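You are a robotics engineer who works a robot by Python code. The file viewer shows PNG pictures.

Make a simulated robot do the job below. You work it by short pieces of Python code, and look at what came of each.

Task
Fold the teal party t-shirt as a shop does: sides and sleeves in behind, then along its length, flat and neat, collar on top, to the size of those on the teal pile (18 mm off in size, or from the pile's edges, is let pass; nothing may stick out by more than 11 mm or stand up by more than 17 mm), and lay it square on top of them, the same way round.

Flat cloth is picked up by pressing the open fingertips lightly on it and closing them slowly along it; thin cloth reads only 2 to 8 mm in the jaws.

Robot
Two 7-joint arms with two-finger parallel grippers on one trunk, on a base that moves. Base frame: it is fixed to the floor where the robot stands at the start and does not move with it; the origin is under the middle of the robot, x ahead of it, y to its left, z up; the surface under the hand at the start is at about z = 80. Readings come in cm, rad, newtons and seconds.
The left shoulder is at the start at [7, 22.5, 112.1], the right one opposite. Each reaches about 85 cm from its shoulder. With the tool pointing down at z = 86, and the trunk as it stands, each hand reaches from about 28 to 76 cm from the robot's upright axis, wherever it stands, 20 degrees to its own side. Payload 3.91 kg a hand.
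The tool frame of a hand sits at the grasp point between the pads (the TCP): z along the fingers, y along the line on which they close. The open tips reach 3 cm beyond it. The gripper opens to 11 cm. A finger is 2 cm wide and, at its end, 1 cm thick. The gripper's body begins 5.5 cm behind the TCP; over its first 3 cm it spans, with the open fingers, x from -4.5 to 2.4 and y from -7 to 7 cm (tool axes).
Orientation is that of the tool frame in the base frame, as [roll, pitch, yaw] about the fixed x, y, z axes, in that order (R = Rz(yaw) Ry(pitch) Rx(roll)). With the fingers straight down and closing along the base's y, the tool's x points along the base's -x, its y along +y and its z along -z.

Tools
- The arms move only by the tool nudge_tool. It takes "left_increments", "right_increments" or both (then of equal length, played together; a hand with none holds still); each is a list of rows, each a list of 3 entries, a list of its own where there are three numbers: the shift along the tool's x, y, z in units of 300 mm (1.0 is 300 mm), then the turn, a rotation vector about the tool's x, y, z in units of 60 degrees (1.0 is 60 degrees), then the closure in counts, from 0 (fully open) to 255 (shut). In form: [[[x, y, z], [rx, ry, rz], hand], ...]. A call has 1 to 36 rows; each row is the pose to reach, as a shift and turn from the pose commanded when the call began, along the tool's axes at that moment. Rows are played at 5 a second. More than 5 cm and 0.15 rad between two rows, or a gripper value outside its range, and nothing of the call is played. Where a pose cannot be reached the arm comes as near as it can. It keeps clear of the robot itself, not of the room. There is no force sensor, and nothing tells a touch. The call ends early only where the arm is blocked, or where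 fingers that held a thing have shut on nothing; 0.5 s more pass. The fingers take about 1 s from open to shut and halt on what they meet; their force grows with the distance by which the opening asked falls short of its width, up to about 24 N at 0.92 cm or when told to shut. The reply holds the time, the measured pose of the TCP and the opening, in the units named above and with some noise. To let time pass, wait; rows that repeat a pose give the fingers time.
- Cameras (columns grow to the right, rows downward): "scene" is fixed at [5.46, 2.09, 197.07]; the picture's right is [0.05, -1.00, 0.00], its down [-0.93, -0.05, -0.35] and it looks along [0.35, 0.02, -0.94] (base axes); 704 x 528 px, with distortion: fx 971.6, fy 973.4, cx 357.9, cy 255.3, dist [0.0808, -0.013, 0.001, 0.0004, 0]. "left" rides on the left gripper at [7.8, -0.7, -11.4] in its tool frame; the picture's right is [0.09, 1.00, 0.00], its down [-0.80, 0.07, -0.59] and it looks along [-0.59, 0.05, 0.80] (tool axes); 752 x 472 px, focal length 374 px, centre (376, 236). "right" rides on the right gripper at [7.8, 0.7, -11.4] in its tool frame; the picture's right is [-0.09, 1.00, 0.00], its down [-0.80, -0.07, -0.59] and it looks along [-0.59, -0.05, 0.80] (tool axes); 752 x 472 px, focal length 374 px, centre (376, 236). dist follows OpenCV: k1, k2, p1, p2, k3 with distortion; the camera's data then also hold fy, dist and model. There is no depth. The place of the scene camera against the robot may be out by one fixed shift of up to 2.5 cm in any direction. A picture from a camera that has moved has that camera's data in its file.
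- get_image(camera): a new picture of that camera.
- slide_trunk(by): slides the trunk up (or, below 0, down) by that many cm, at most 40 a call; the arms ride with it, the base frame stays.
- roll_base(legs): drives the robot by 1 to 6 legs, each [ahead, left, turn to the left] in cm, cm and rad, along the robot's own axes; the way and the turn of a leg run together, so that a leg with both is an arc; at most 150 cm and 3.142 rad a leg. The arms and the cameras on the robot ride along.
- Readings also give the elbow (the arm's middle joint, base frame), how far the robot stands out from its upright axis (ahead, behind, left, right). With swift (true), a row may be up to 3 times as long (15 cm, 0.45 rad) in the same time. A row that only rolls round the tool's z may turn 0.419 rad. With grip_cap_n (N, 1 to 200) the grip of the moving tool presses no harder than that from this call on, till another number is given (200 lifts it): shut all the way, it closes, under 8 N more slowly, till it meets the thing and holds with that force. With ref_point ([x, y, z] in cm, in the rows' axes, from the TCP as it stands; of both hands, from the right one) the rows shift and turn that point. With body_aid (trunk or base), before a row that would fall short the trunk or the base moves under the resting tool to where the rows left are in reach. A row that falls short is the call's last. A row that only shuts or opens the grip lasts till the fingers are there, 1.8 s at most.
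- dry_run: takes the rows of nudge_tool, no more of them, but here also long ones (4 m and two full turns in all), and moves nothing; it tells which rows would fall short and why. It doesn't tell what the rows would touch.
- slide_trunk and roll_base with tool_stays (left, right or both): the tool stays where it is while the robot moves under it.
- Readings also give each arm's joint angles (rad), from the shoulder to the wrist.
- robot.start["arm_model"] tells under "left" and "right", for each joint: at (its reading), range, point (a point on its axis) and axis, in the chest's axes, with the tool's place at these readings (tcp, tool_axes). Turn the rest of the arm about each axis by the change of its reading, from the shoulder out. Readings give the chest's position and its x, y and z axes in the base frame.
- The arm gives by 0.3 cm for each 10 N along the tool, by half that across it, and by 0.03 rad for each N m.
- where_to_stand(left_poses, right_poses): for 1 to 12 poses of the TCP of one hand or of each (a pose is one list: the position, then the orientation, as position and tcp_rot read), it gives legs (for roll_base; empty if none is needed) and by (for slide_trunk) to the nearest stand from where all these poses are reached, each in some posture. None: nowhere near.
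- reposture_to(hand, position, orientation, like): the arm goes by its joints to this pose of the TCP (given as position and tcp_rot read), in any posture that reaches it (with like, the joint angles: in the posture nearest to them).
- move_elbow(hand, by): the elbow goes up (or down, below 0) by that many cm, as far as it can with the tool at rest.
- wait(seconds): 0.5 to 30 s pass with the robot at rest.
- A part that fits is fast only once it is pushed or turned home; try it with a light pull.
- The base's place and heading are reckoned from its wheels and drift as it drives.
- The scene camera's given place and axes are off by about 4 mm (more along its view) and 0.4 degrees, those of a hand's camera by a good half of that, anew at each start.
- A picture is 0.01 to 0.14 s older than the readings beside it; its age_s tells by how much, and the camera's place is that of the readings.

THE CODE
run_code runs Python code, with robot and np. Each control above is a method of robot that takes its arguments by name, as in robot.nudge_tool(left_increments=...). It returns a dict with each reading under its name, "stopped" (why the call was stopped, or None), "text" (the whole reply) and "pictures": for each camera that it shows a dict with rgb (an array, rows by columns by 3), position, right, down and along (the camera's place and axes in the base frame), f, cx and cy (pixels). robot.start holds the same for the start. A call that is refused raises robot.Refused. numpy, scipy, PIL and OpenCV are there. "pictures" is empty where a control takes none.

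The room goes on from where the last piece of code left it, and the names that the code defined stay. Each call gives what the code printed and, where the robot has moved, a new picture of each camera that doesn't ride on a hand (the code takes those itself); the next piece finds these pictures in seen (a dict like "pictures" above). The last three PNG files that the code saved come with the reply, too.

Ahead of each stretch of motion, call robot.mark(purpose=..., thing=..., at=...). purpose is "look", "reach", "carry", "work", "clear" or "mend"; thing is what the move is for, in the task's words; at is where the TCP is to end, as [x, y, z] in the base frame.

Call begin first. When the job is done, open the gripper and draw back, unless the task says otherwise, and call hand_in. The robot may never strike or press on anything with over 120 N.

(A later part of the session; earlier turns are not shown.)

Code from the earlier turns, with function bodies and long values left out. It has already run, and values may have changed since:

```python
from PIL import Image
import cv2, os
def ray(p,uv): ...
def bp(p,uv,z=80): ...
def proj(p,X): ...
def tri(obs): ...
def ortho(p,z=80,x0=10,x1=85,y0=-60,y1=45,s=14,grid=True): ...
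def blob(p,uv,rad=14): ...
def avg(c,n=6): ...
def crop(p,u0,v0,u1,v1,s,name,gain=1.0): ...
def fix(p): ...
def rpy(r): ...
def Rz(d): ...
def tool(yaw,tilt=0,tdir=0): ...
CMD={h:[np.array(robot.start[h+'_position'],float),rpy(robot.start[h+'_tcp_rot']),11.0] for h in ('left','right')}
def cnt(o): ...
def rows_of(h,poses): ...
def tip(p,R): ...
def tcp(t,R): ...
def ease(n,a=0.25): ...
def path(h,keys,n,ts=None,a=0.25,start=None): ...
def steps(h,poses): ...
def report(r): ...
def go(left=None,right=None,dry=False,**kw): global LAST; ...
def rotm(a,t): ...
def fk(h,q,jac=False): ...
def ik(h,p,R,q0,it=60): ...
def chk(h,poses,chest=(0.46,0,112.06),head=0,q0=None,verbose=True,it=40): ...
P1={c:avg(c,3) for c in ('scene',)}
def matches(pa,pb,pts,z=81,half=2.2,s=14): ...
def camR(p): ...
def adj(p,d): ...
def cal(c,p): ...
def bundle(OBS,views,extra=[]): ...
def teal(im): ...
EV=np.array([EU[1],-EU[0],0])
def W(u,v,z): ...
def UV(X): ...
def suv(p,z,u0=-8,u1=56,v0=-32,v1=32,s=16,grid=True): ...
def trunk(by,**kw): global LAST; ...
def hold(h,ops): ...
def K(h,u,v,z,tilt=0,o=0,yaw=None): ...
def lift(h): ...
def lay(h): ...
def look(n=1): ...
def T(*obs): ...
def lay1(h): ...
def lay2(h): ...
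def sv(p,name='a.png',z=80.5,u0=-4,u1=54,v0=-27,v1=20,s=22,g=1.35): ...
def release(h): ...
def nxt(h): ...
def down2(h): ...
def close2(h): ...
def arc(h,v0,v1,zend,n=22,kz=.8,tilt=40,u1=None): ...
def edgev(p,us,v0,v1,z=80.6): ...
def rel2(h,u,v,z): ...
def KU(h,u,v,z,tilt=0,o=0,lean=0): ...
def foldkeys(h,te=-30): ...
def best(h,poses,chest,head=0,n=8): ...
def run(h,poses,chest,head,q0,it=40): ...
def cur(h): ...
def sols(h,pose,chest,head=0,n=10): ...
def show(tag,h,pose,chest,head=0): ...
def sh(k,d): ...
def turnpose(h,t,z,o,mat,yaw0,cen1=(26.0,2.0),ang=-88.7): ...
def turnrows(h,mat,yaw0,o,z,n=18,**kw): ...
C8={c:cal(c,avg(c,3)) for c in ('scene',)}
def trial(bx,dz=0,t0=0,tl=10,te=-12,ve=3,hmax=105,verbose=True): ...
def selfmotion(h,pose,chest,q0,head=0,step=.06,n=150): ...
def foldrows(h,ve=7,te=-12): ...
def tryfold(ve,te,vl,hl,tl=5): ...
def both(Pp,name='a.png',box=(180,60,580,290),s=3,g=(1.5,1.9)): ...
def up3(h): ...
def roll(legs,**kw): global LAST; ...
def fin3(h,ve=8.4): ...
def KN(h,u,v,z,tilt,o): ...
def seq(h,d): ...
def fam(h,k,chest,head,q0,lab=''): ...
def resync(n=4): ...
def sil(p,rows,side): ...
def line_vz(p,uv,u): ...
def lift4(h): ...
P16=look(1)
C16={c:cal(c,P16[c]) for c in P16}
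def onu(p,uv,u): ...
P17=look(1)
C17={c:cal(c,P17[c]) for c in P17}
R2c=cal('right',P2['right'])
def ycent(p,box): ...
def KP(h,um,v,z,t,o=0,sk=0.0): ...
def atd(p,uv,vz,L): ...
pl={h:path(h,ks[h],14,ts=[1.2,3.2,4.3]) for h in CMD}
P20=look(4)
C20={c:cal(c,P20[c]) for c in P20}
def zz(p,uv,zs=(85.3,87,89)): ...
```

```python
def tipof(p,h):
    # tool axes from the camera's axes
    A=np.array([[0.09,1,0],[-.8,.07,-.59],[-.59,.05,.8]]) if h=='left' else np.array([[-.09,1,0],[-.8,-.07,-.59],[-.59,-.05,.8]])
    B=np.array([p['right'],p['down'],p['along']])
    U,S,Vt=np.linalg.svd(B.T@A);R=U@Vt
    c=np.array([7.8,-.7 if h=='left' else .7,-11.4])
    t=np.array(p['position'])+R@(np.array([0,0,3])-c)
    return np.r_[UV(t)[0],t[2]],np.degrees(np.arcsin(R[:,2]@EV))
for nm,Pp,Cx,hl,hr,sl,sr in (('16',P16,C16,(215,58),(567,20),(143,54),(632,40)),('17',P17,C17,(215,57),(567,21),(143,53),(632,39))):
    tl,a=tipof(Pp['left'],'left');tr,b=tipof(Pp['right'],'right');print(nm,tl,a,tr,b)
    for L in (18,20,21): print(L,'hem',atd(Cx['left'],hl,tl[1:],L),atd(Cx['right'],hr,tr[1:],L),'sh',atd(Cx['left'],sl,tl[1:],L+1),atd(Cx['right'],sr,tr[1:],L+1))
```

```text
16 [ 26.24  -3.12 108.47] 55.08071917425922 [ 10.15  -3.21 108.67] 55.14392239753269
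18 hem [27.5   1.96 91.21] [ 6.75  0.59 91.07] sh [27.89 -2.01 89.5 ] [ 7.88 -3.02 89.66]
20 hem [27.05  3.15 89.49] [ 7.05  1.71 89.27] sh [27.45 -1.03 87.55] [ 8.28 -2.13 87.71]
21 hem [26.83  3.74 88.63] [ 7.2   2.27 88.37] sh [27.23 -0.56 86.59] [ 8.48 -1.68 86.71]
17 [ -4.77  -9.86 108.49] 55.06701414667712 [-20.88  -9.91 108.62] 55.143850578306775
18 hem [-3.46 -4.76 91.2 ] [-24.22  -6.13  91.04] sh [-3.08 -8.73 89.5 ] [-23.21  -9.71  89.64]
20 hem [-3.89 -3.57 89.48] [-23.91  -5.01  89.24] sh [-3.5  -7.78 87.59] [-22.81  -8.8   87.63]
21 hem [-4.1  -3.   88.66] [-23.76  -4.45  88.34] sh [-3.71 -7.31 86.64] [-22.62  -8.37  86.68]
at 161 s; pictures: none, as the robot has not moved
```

```python
robot.mark(purpose="carry",thing="folded teal party t-shirt onto the teal pile",at=[float(x) for x in (CMD['left'][0]+CMD['right'][0])/2])
r=roll([[22.0,0,0]],tool_stays='both')
print(r['text'])
P21=look(4); C21={c:cal(c,P21[c]) for c in P21}
```

```text
base [ -9.65 -27.74   0.  ] [ 11.97 -27.72   0.  ] [56.0, 26.0, 30.0, 30.0]
t 165.9 stopped None
left [ 63.35 -27.92 100.96] err [-0.13  0.15  0.07] rot err [ 0.39  0.15 -0.09] open 0.77 q [1.857, 0.065, -2.025, 1.817, -1.292, -0.548, 1.864] elbow [48.3, -5.0, 135.0]
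right [ 65.16 -44.06 101.11] err [-0.13  0.11  0.22] rot err [ 0.3  -0.09 -0.12] open 0.74 q [0.003, 0.079, -0.129, 2.155, -0.204, -1.388, -1.288] elbow [21.4, -52.3, 97.5]
t: 165.9
left_position: [63.35, -27.92, 100.96]
left_tcp_rot: [2.393, -0.007, 1.669]
left_opening: 0.77
left_joint angles: [1.857, 0.065, -2.025, 1.817, -1.292, -0.548, 1.864]
left_elbow: [48.3, -5.0, 135.0]
right_position: [65.16, -44.06, 101.11]
right_tcp_rot: [-2.389, 0.005, -1.473]
right_opening: 0.74
right_joint angles: [0.003, 0.079, -0.129, 2.155, -0.204, -1.388, -1.288]
right_elbow: [21.4, -52.3, 97.5]
trunk travel left (down, up): [-76.9, 17.1]
robot x, y, heading: [11.97, -27.72, 0.003]
stands out: [56.0, 26.0, 30.0, 30.0]
chest position: [12.68, -27.81, 127.37]
chest axes: [[1.0, 0.0022, -0.0035], [-0.0022, 1.0, 0.0007], [0.0035, -0.0007, 1.0]]
at 166 s; pictures: scene, s.png, h.png
```

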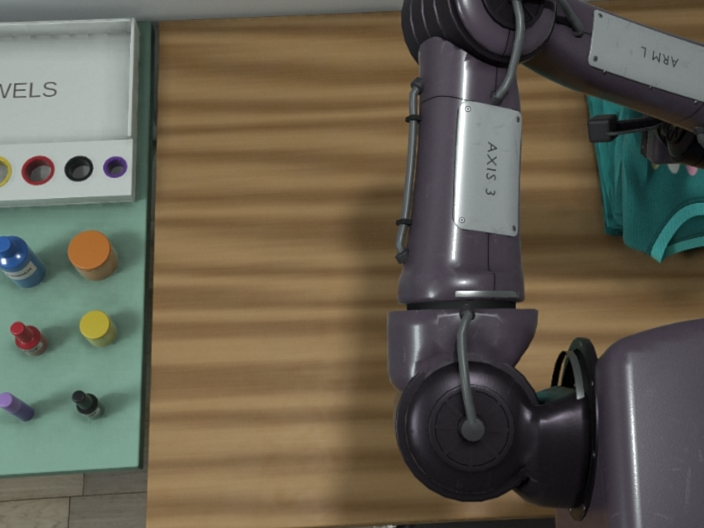

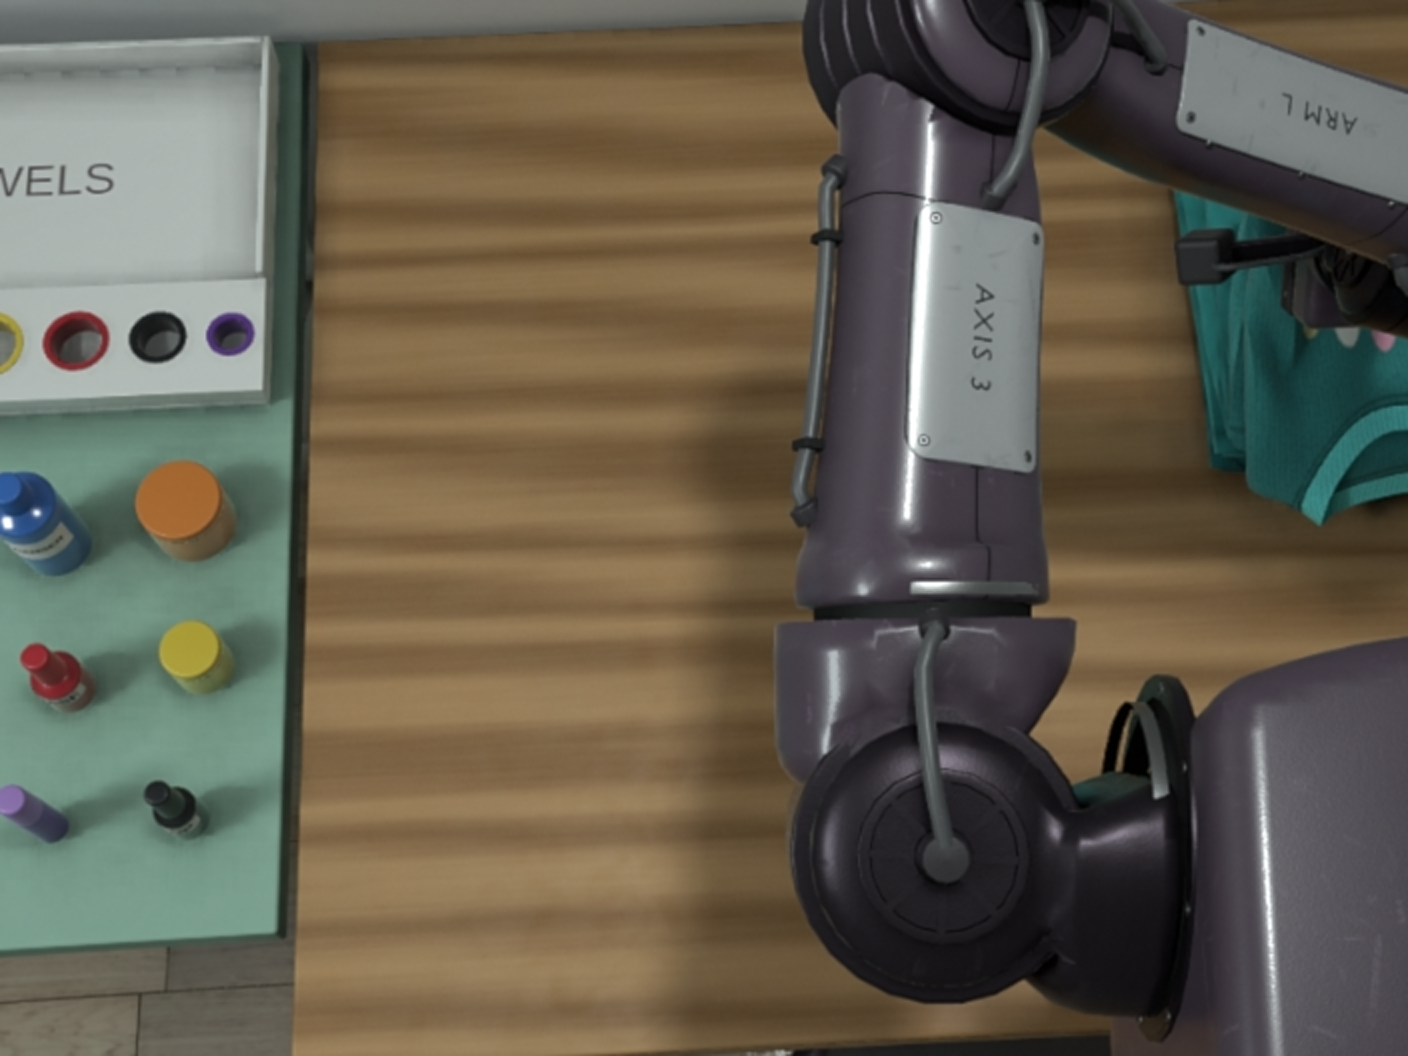

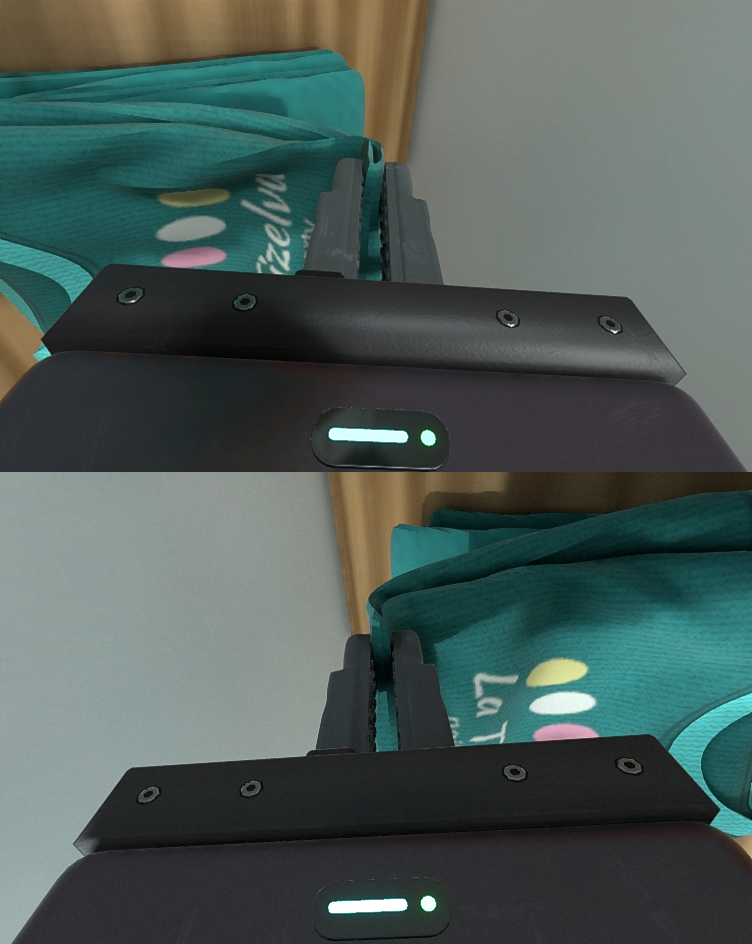

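```python
resync()
for h in CMD: print(h,CMD[h][0],UV(tip(*CMD[h][:2])),tip(*CMD[h][:2])[2])
crop(P21['scene'],560,130,704,290,6,'a.png',1.6)
# shift of the pile between the pictures before and after the drive
for h,box in (('left',(290,35,372,100)),('right',(380,25,470,90))):
    a=cv2.cvtColor(P20[h]['rgb'],cv2.COLOR_RGB2LAB)[...,1].astype(np.float32);b=cv2.cvtColor(P21[h]['rgb'],cv2.COLOR_RGB2LAB)[...,1].astype(np.float32)
    t=a[box[1]:box[3],box[0]:box[2]];res=cv2.matchTemplate(cv2.resize(b[box[1]-10:box[3]+10,box[0]-10:box[2]+10],None,fx=4,fy=4,interpolation=cv2.INTER_CUBIC),cv2.resize(t,None,fx=4,fy=4,interpolation=cv2.INTER_CUBIC),cv2.TM_CCOEFF_NORMED)
    y,x=np.unravel_index(res.argmax(),res.shape);d=np.array([x,y])/4-10
    uv=np.array((355,70) if h=='left' else (398,56),float)
    print(h,d,res.max(),UV(bp(C20[h],uv,85.3)),UV(bp(C21[h],uv+d,85.3)))
for uv in ((355,70),(361,90),(361,120)): print('L',uv,zz(C20['left'],uv,(84.6,85.3)))
for uv in ((393,62),(392,95)): print('R',uv,zz(C20['right'],uv,(84.6,85.3)))
```

```text
left [ 63.41 -27.92 100.89] [[-4.45 11.25]] 98.7
right [ 65.22 -44.06 100.89] [[-20.69  11.44]] 98.7
left [3.5 1. ] 0.99848 [[-3.8  21.95]] [[-3.85 22.01]]
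right [-1.75 -1.5 ] 0.9961932 [[-22.03  22.18]] [[-22.11  22.28]]
L (355, 70) [array([-4. , 22.6, 84.6]), array([-3.8, 22. , 85.3])]
L (361, 90) [array([-5.7, 23.4, 84.6]), array([-5.4, 22.7, 85.3])]
L (361, 120) [array([-8.3, 23.6, 84.6]), array([-7.9, 22.9, 85.3])]
R (393, 62) [array([-21.4,  23.4,  84.6]), array([-21.6,  22.7,  85.3])]
R (392, 95) [array([-18.7,  23.7,  84.6]), array([-19. ,  23.1,  85.3])]
at 166 s; pictures: a.png
```

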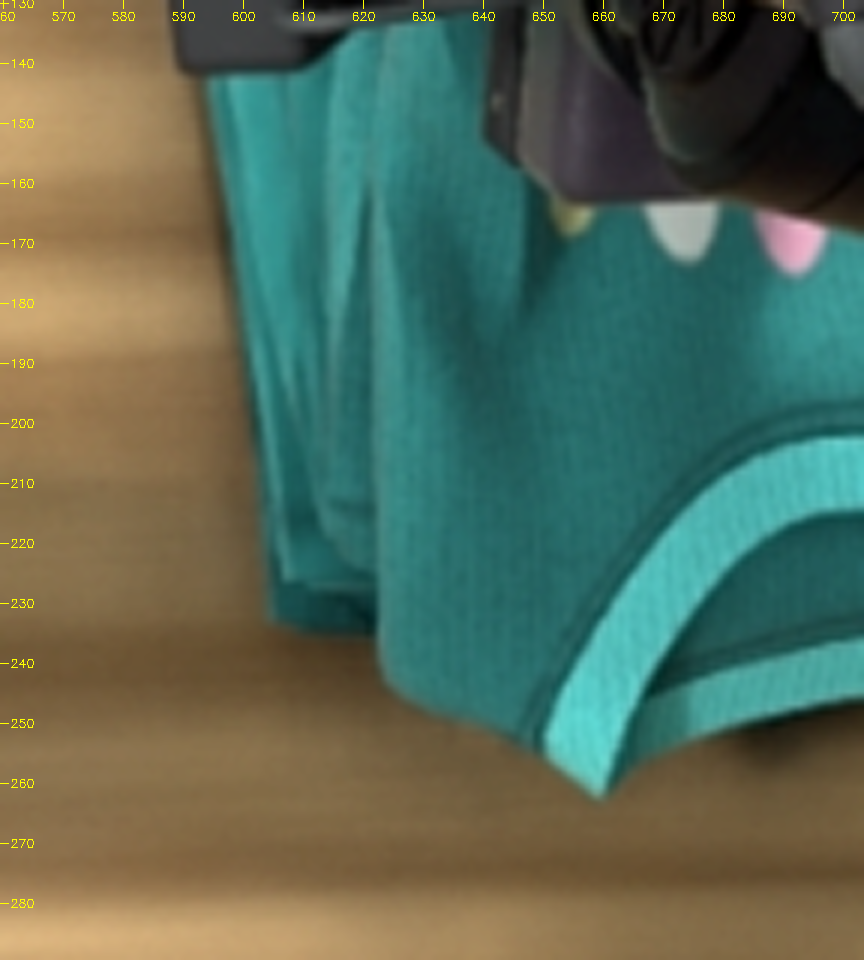

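```python
for nm,uv,zs in (('tip',(659,262),(84,85,86)),('shoulder',(624,243),(85,86,87)),('hem',(616,222),(85,86))): print(nm,zz(C21['scene'],uv,zs))
ks={h:[KP(h,-12.6,13.4,97,38,sk=.2),KP(h,-12.65,16.7,93.5,26,sk=.25),KP(h,-12.8,19.2,90.4,12,sk=.25)] for h in CMD}
pl={h:path(h,ks[h],16) for h in CMD}
r=go(pl['left'],pl['right'],dry=True)
fin={h:pl[h]+[KP(h,-12.9,20.8,88,2,sk=.25),KP(h,-12.9,21.6,86.8,-7,sk=.25)] for h in CMD}
r=go(fin['left'],fin['right'],dry=True)
```

```text
tip [array([-8.2, -5.6, 84. ]), array([-7.8, -5.9, 85. ]), array([-7.5, -6.3, 86. ])]
shoulder [array([-4. , -3.3, 85. ]), array([-3.7, -3.6, 86. ]), array([-3.4, -4. , 87. ])]
hem [array([-3.4, -0.4, 85. ]), array([-3.1, -0.8, 86. ])]
left max step [1.15 0.04]
right max step [1.15 0.04]
every row is in reach
left max step [3.16 0.17]
right max step [3.16 0.17]
left hand would fall short: row 18 (row 18: joint 3 at its end (1 is at the shoulder); short by 1.4 cm and 0.122 rad; another posture of the arm reaches the last pose; with body_aid the robot looks for a place from which the rows are in reach)
at 166 s; pictures: scene
```

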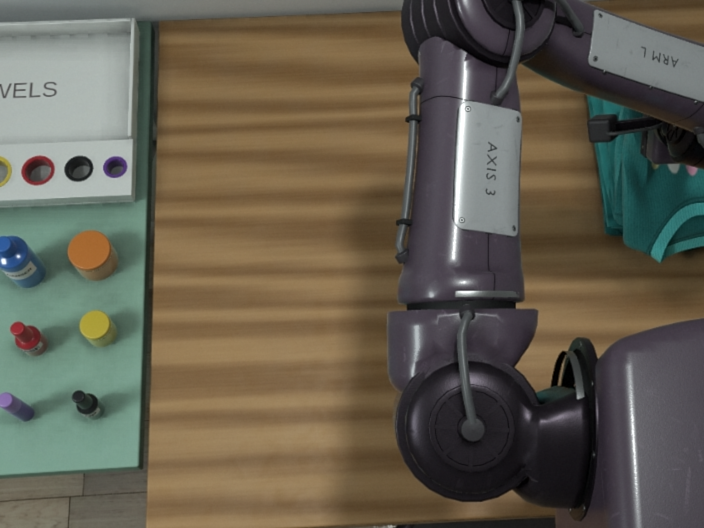

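```python
robot.mark(purpose="carry",thing="folded teal party t-shirt onto the teal pile",at=[float(x) for x in (pl['left'][-1][0]+pl['right'][-1][0])/2])
r=go(pl['left'],pl['right'])
P22=look(4); C22={c:cal(c,P22[c]) for c in P22}
crop(P22['scene'],560,130,704,290,6,'a.png',1.6)
```

```text
t 169.5 stopped None
left [ 72.66 -27.18  93.32] err [ 0.02  0.07 -0.01] rot err [ 0.56  0.16 -0.21] open 0.74 q [1.642, -0.007, -2.033, 1.035, -1.127, 0.093, 1.187] elbow [49.2, -7.1, 128.7]
right [ 74.44 -43.29  93.54] err [-0.06  0.06  0.21] rot err [ 0.02 -0.18 -0.  ] open 0.72 q [0.513, -0.07, -0.058, 1.395, -0.225, -1.696, -1.367] elbow [35.7, -48.0, 102.3]
[]
at 170 s; pictures: scene, s.png, h.png, a.png
```

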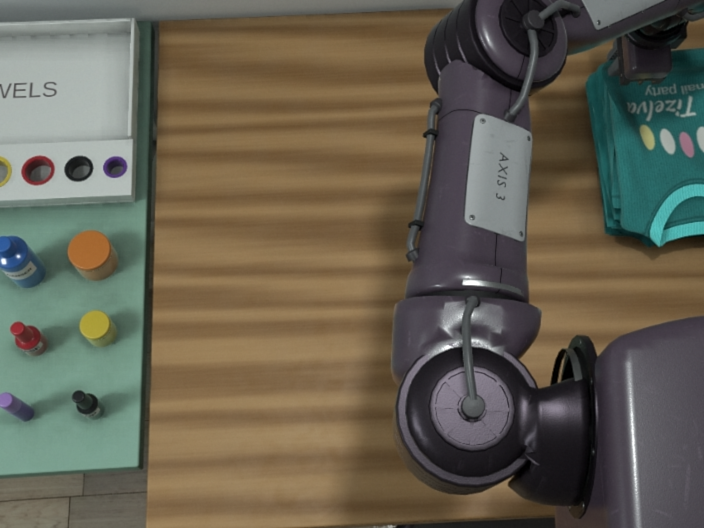

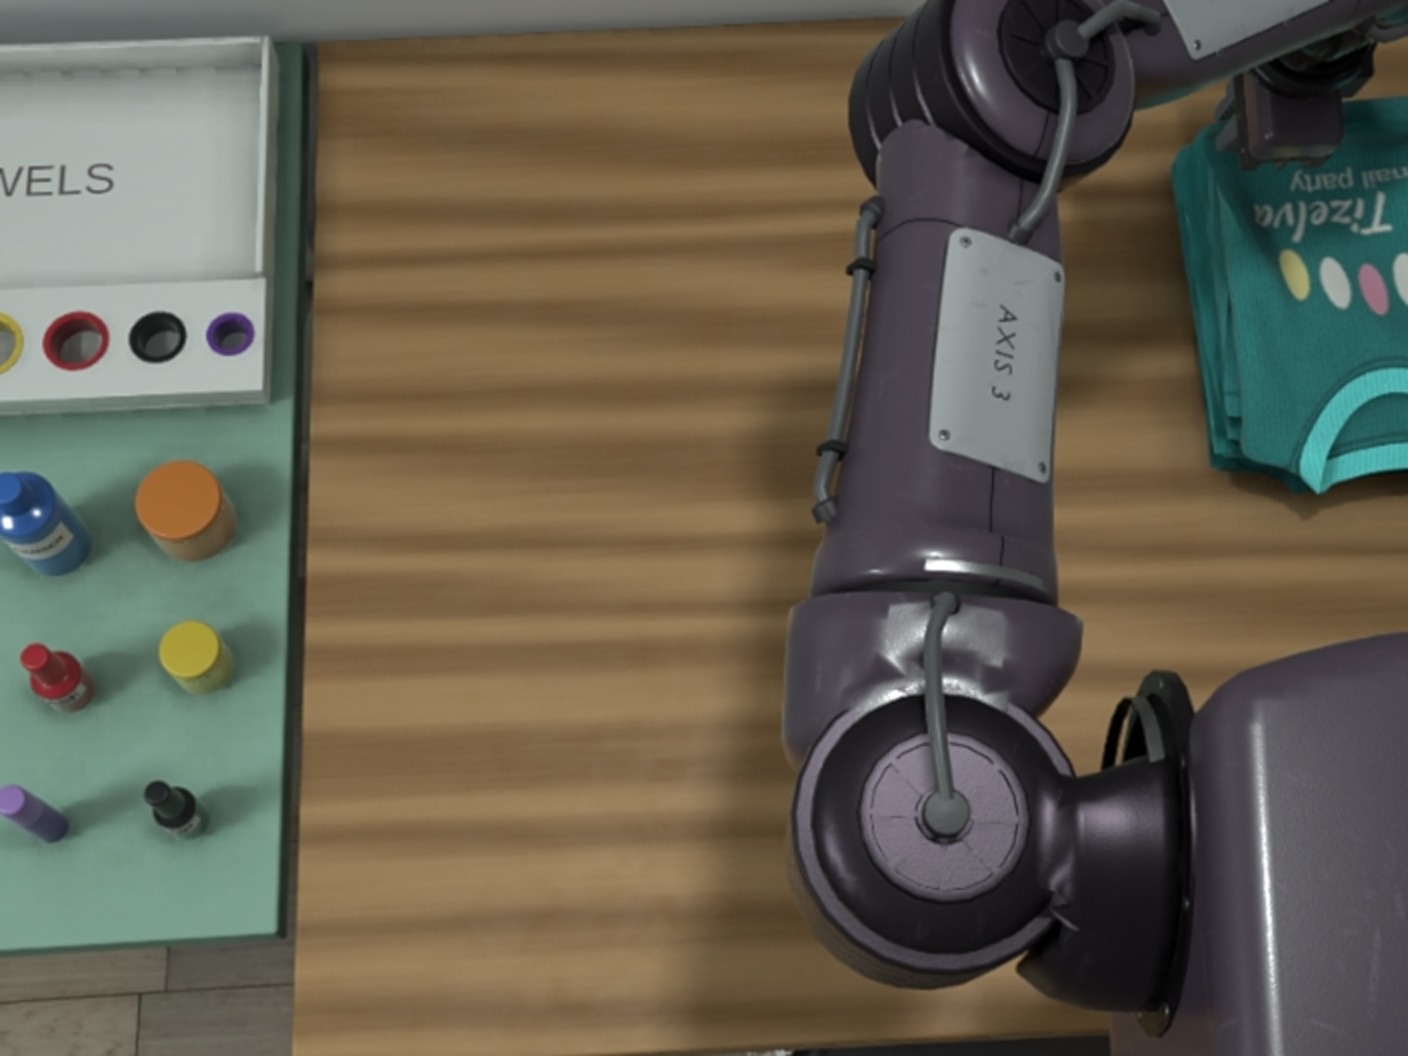

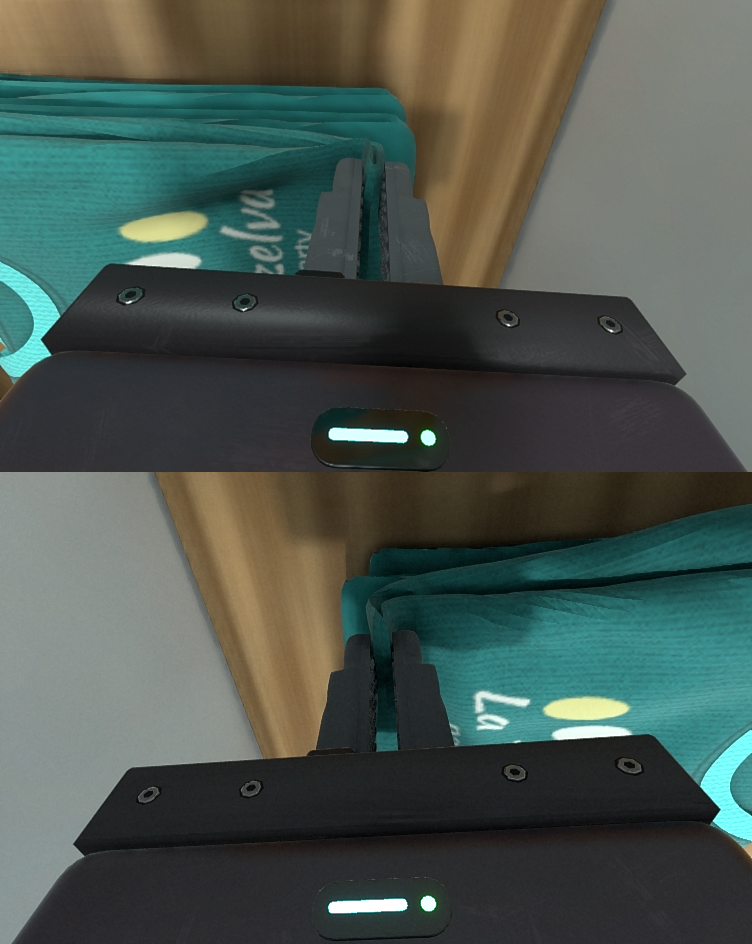

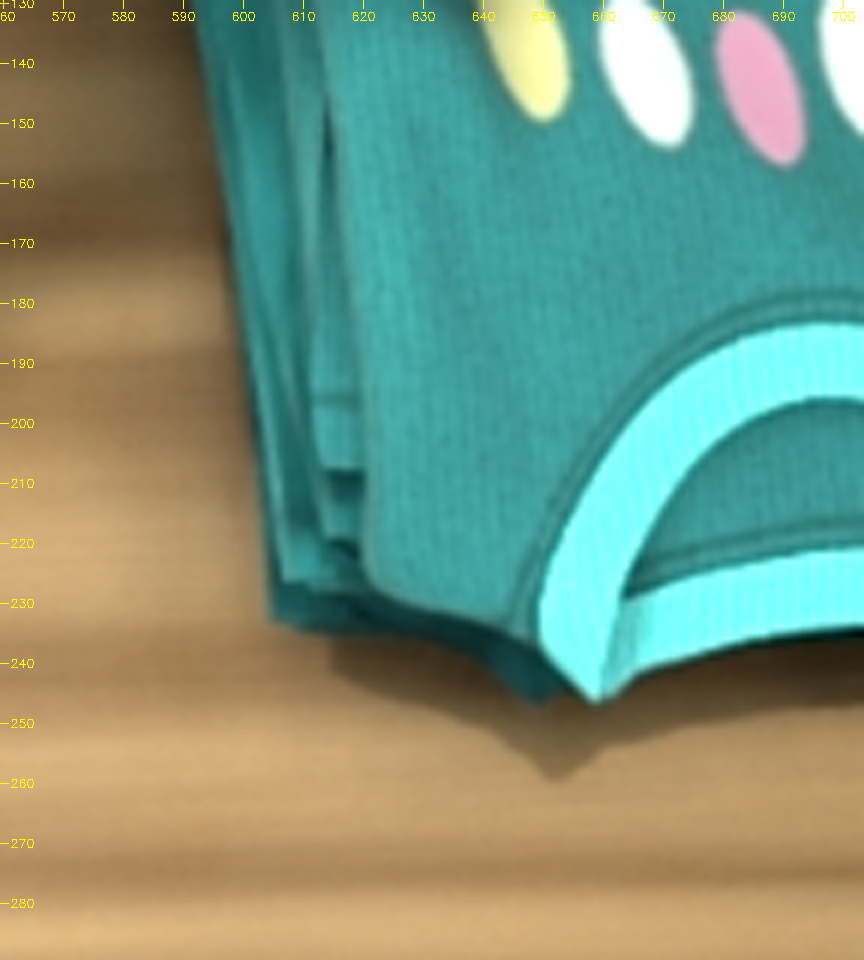

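```python
for nm,uv,zs in (('tip',(659,246),(85,86,87)),('shoulder',(621,227),(86,87)),('hem',(612,207),(85.5,86.5))): print(nm,zz(C22['scene'],uv,zs))
for uv in ((750,32),(700,38),(650,54),(600,66),(500,85),(750,92),(650,98),(500,116),(345,106),(372,79),(550,71)): print('R',uv,zz(C22['right'],uv,(83.5,85.3,86.3,87.3)))
for uv in ((2,112),(100,115),(200,122),(2,135),(100,138),(200,146),(400,120)): print('L',uv,zz(C22['left'],uv,(85.3,86.3,87.3)))
print('yellow L',end=' ');T((C22['scene'],(647,137)),(C22['left'],(163,226)))
print('yellow R',zz(C22['right'],(586,236),(86.3,87)))
crop(P22['left'],0,50,430,280,3,'a.png',1.7)
crop(P22['right'],322,0,752,230,3,'b.png',2.4)
```

```text
tip [array([-8.2, -3.9, 85. ]), array([-7.8, -4.2, 86. ]), array([-7.5, -4.6, 87. ])]
shoulder [array([-3.6, -1.5, 86. ]), array([-3.3, -1.9, 87. ])]
hem [array([-3.1,  1.4, 85.5]), array([-2.8,  1. , 86.5])]
R (750, 32) [array([-24.4,   4.3,  83.5]), array([-24.7,   5.3,  85.3]), array([-24.9,   5.8,  86.3]), array([-25.1,   6.4,  87.3])]
R (700, 38) [array([-24.3,   6.1,  83.5]), array([-24.6,   6.9,  85.3]), array([-24.8,   7.4,  86.3]), array([-25. ,   7.8,  87.3])]
R (650, 54) [array([-23.7,   7.9,  83.5]), array([-24.1,   8.6,  85.3]), array([-24.3,   8.9,  86.3]), array([-24.5,   9.3,  87.3])]
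R (600, 66) [array([-23.3,   9.9,  83.5]), array([-23.7,  10.4,  85.3]), array([-23.9,  10.7,  86.3]), array([-24.2,  10.9,  87.3])]
R (500, 85) [array([-22.5,  14.4,  83.5]), array([-23. ,  14.5,  85.3]), array([-23.3,  14.6,  86.3]), array([-23.6,  14.7,  87.3])]
R (750, 92) [array([-21.8,   3.2,  83.5]), array([-22.4,   4.3,  85.3]), array([-22.7,   4.9,  86.3]), array([-23. ,   5.5,  87.3])]
R (650, 98) [array([-21.7,   7.3,  83.5]), array([-22.2,   8. ,  85.3]), array([-22.6,   8.4,  86.3]), array([-22.9,   8.8,  87.3])]
R (500, 116) [array([-20.9,  14.2,  83.5]), array([-21.5,  14.4,  85.3]), array([-21.9,  14.4,  86.3]), array([-22.2,  14.5,  87.3])]
R (345, 106) [array([-21.6,  23. ,  83.5]), array([-22.2,  22.4,  85.3]), array([-22.5,  22. ,  86.3]), array([-22.8,  21.7,  87.3])]
R (372, 79) [array([-23.1,  21.2,  83.5]), array([-23.5,  20.7,  85.3]), array([-23.8,  20.5,  86.3]), array([-24. ,  20.2,  87.3])]
R (550, 71) [array([-23.1,  12.1,  83.5]), array([-23.6,  12.4,  85.3]), array([-23.8,  12.6,  86.3]), array([-24.1,  12.8,  87.3])]
L (2, 112) [array([-3.5,  3.7, 85.3]), array([-3.1,  4.3, 86.3]), array([-2.8,  4.9, 87.3])]
L (100, 115) [array([-3.6,  7.4, 85.3]), array([-3.2,  7.8, 86.3]), array([-2.9,  8.2, 87.3])]
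L (200, 122) [array([-3.8, 11.5, 85.3]), array([-3.5, 11.7, 86.3]), array([-3.1, 12. , 87.3])]
L (2, 135) [array([-4.5,  3.3, 85.3]), array([-4.1,  3.9, 86.3]), array([-3.7,  4.6, 87.3])]
L (100, 138) [array([-4.6,  7.1, 85.3]), array([-4.2,  7.5, 86.3]), array([-3.8,  7.9, 87.3])]
L (200, 146) [array([-5.1, 11.3, 85.3]), array([-4.6, 11.5, 86.3]), array([-4.2, 11.8, 87.3])]
L (400, 120) [array([-3.6, 21.5, 85.3]), array([-3.3, 21.2, 86.3]), array([-3. , 20.9, 87.3])]
yellow L uvz [-7.98  9.54] 87.94 [array([-0.,  0.]), array([0.1, 0.1])]
yellow R [array([-15.1,   9.2,  86.3]), array([-15.7,   9.5,  87. ])]
at 170 s; pictures: a.png, b.png
```

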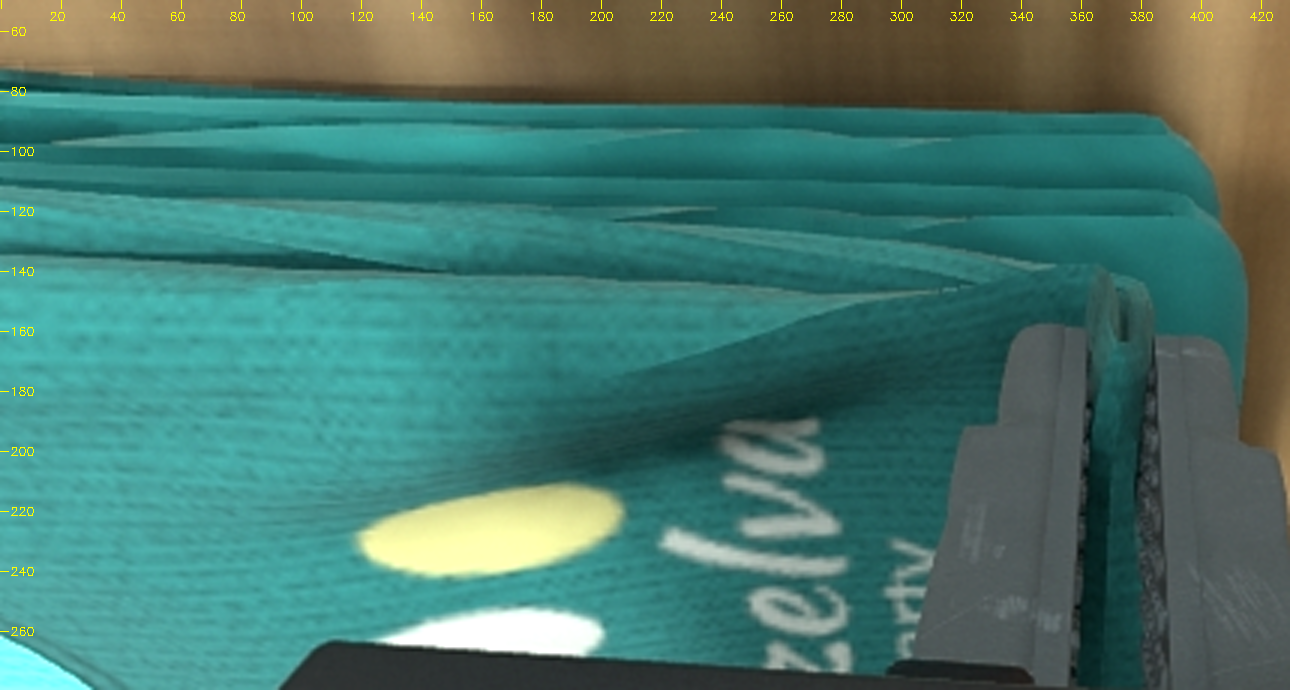

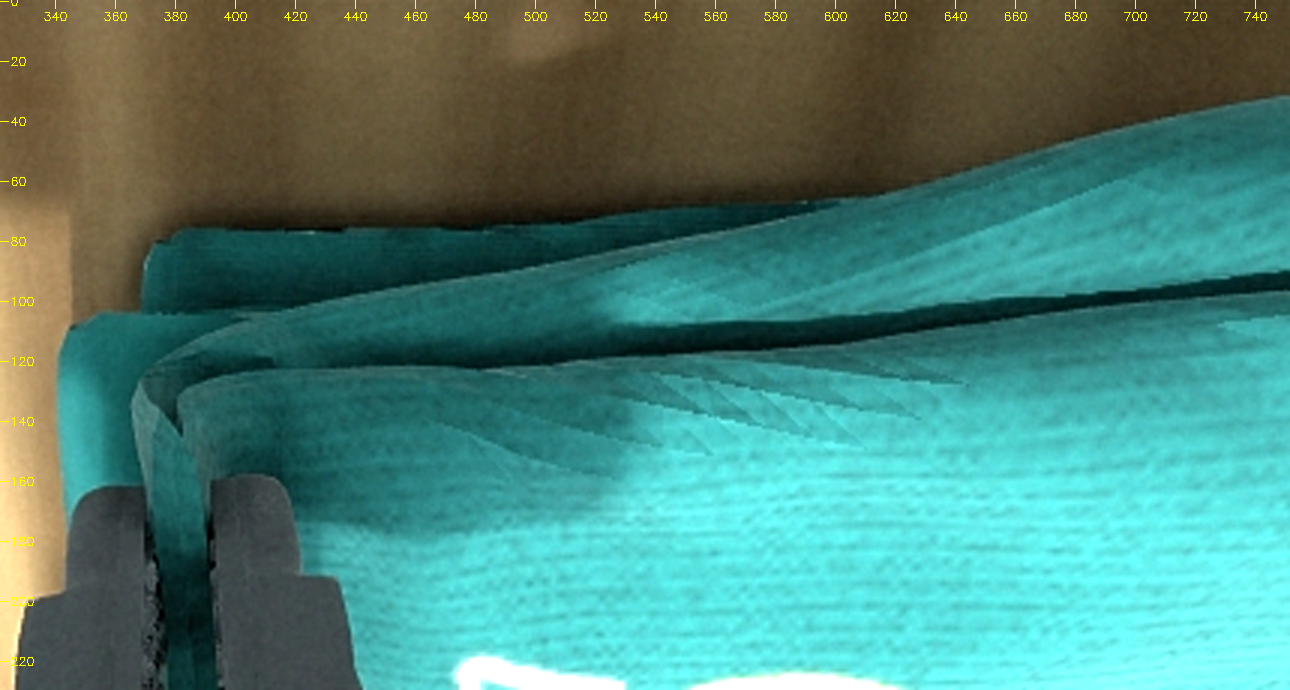

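```python
ks={h:[KP(h,-12.8,20.1,88.0,5,sk=.25),KP(h,-12.8,20.9,86.9,3,sk=.25),KP(h,-12.8,21.8,86.8,3,sk=.25)] for h in CMD}
pl={h:path(h,ks[h],11,ts=[3,4.8,6]) for h in CMD}
r=go(pl['left'],pl['right'],dry=True)
if 'every row' in r['text']:
    robot.mark(purpose="carry",thing="folded teal party t-shirt onto the teal pile",at=[float(x) for x in (pl['left'][-1][0]+pl['right'][-1][0])/2])
    r=go(pl['left'],pl['right'])
    P23=look(4); C23={c:cal(c,P23[c]) for c in P23}
    crop(P23['scene'],560,110,704,270,6,'a.png',1.4)
```

```text
left max step [0.61 0.03]
right max step [0.61 0.03]
every row is in reach
t 172.3 stopped None
left [ 75.59 -27.03  90.15] err [-0.1  -0.08  0.35] rot err [ 0.38  0.25 -0.09] open 0.86 q [1.475, -0.335, -2.436, 0.349, -1.075, 0.675, 1.021] elbow [46.8, -16.3, 123.2]
right [ 77.39 -42.99  90.35] err [-0.16  0.05  0.55] rot err [ 0.28  0.13 -0.12] open 0.79 q [0.73, -0.075, -0.052, 0.979, -0.201, -1.66, -1.377] elbow [40.7, -47.8, 106.4]
[]
at 172 s; pictures: scene, s.png, h.png, a.png
```

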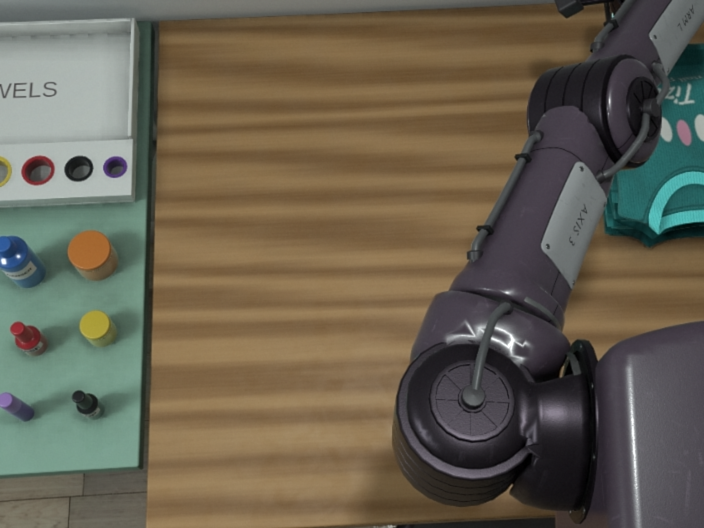

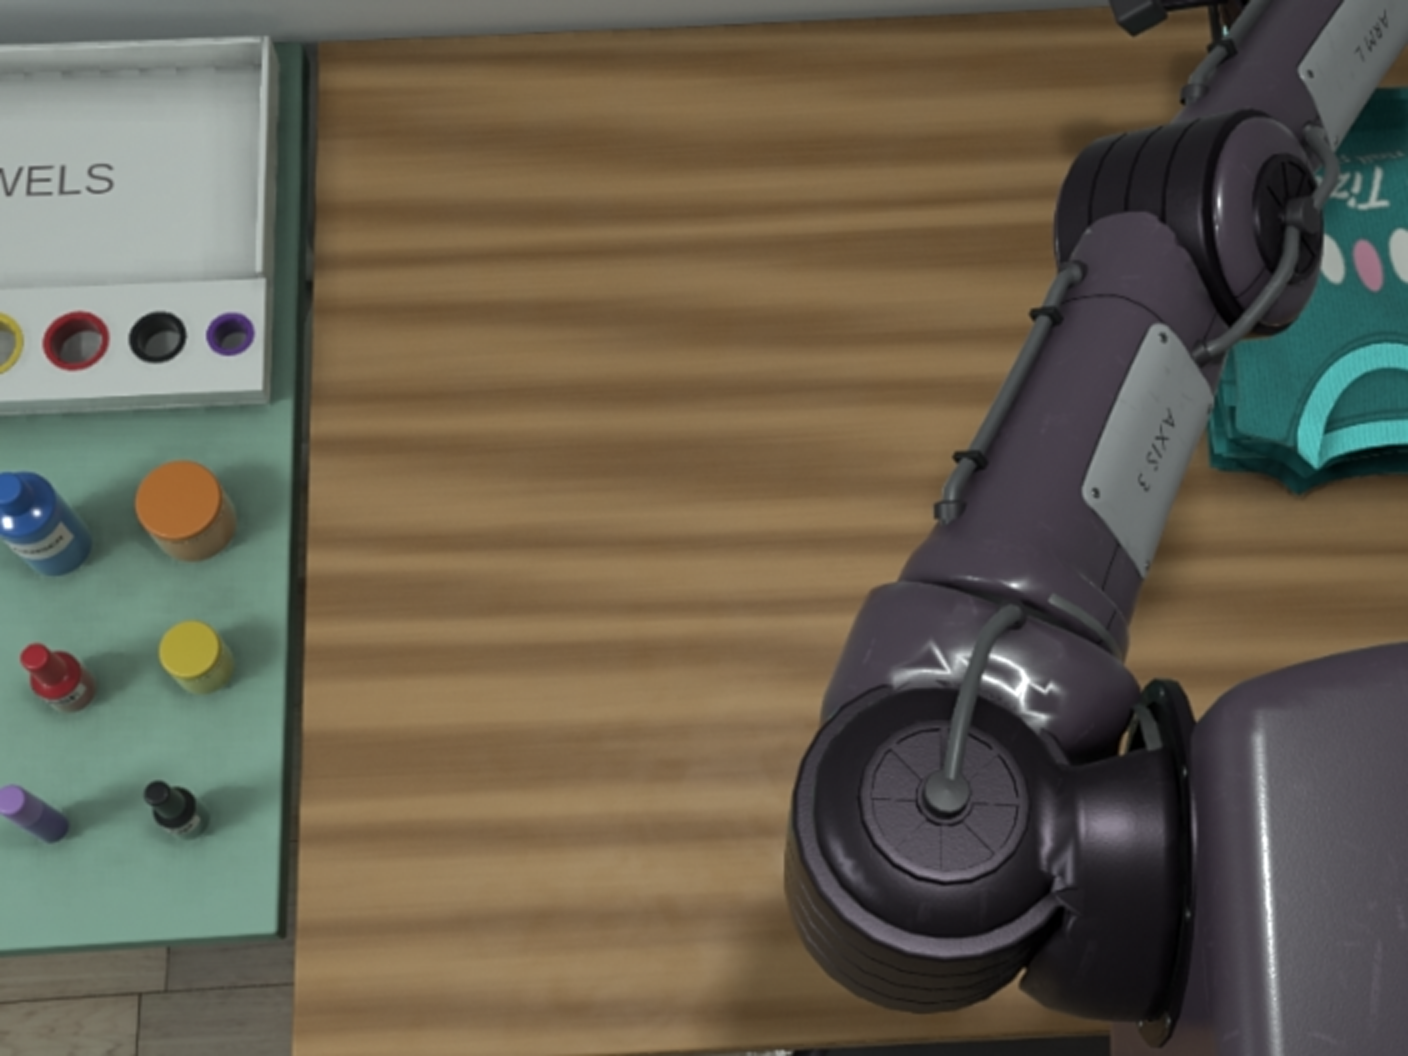

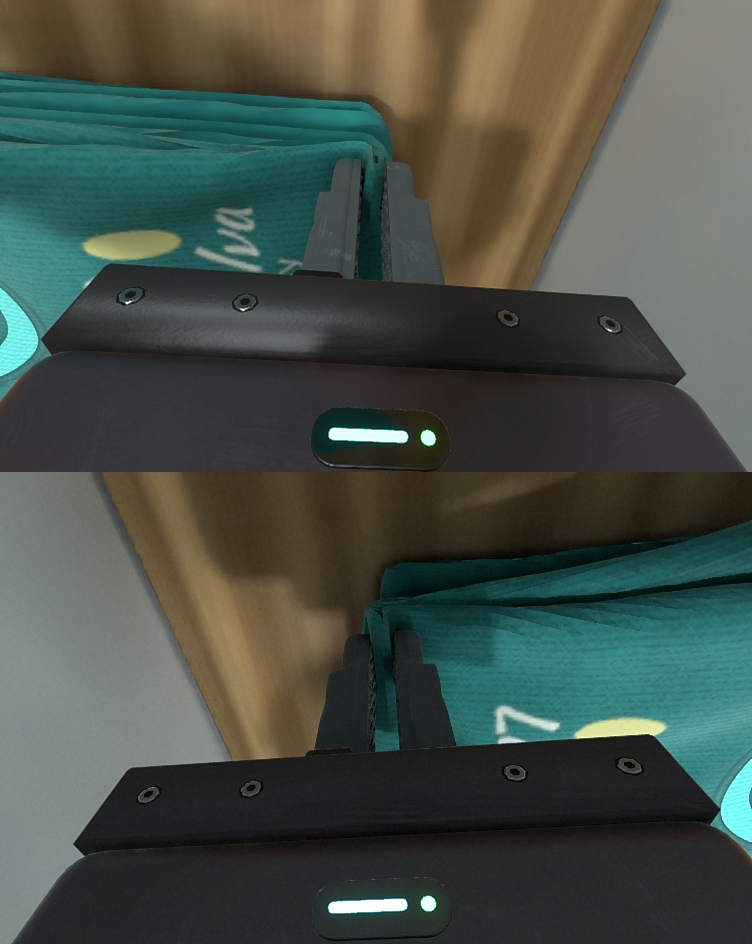

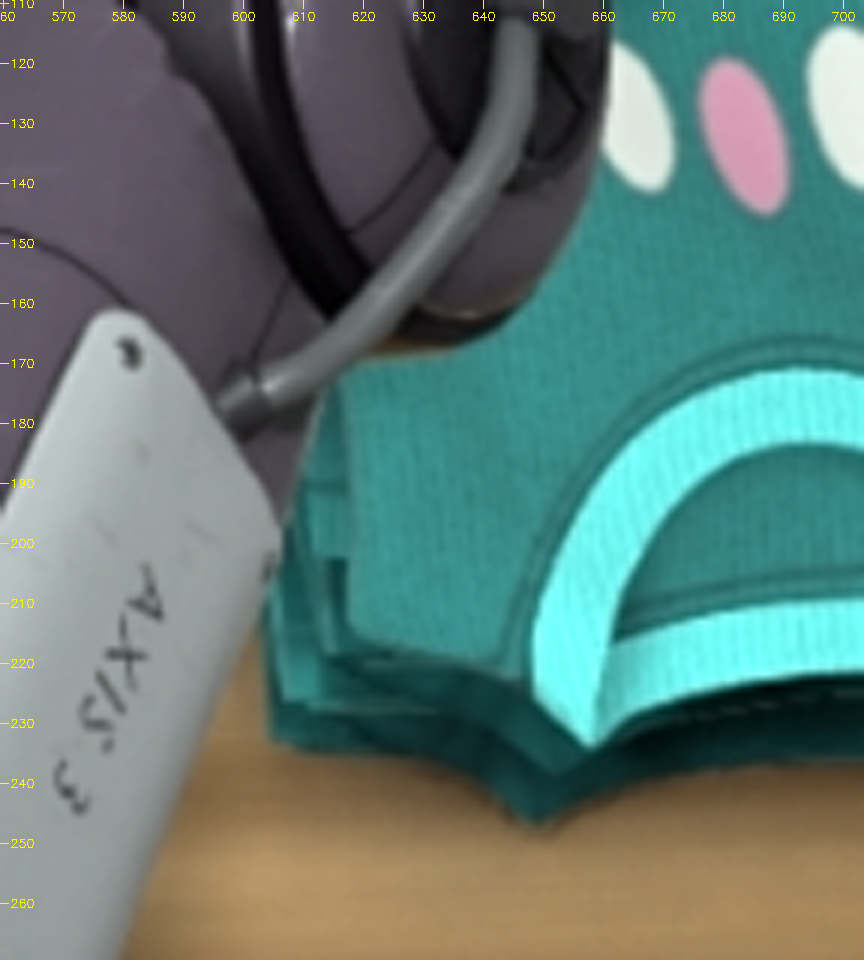

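```python
for nm,uv,zs in (('tip',(658,234),(85,86,87)),('shoulder',(617,213),(86,87,88)),('hem',(611,202),(85.5,86.5)),('pink',(683.5,132),(87,88))): print(nm,zz(C23['scene'],uv,zs))
for uv in ((750,48),(700,60),(650,75),(600,88),(500,110),(750,110),(650,120),(500,131),(385,97),(550,85)): print('R',uv,zz(C23['right'],uv,(83.5,85.3,86.3,87.3)))
print('yellow L',zz(C23['left'],(132,244),(87,88)))
print('yellow R',zz(C23['right'],(620,257),(87,88)))
crop(P23['left'],0,50,430,280,3,'a.png',1.7)
crop(P23['right'],322,30,752,260,3,'b.png',2.4)
crop(R2c['scene'] if 'scene' in R2c else R2c,560,110,704,270,6,'c.png',1.4)
```

```text
tip [array([-8.3, -2.3, 85. ]), array([-7.9, -2.7, 86. ]), array([-7.6, -3.1, 87. ])]
shoulder [array([-3.4,  0.3, 86. ]), array([-3.1, -0.1, 87. ]), array([-2.8, -0.5, 88. ])]
hem [array([-3.1,  2.1, 85.5]), array([-2.8,  1.6, 86.5])]
pink [array([-12.9,  10.4,  87. ]), array([-12.5,   9.9,  88. ])]
R (750, 48) [array([-23.9,   6.1,  83.5]), array([-24.3,   7.6,  85.3]), array([-24.6,   8.4,  86.3]), array([-24.8,   9.2,  87.3])]
R (700, 60) [array([-23.6,   8. ,  83.5]), array([-24. ,   9.2,  85.3]), array([-24.3,   9.9,  86.3]), array([-24.6,  10.6,  87.3])]
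R (650, 75) [array([-23.1,   9.9,  83.5]), array([-23.6,  10.9,  85.3]), array([-23.9,  11.5,  86.3]), array([-24.2,  12.1,  87.3])]
R (600, 88) [array([-22.7,  11.9,  83.5]), array([-23.3,  12.7,  85.3]), array([-23.6,  13.2,  86.3]), array([-23.9,  13.7,  87.3])]
R (500, 110) [array([-22. ,  16.2,  83.5]), array([-22.7,  16.7,  85.3]), array([-23. ,  16.9,  86.3]), array([-23.4,  17.2,  87.3])]
R (750, 110) [array([-21.1,   4.9,  83.5]), array([-21.9,   6.4,  85.3]), array([-22.3,   7.3,  86.3]), array([-22.7,   8.2,  87.3])]
R (650, 120) [array([-21. ,   9.2,  83.5]), array([-21.7,  10.3,  85.3]), array([-22.2,  10.9,  86.3]), array([-22.6,  11.6,  87.3])]
R (500, 131) [array([-21. ,  16.1,  83.5]), array([-21.7,  16.6,  85.3]), array([-22.1,  16.8,  86.3]), array([-22.5,  17.1,  87.3])]
R (385, 97) [array([-23.1,  21.7,  83.5]), array([-23.6,  21.6,  85.3]), array([-23.9,  21.5,  86.3]), array([-24.2,  21.5,  87.3])]
R (550, 85) [array([-23. ,  14.1,  83.5]), array([-23.5,  14.8,  85.3]), array([-23.8,  15.1,  86.3]), array([-24.1,  15.5,  87.3])]
yellow L [array([-8.7, 10.6, 87. ]), array([-7.9, 11.2, 88. ])]
yellow R [array([-15.5,  10.5,  87. ]), array([-16.4,  11.2,  88. ])]
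at 172 s; pictures: a.png, b.png, c.png
```

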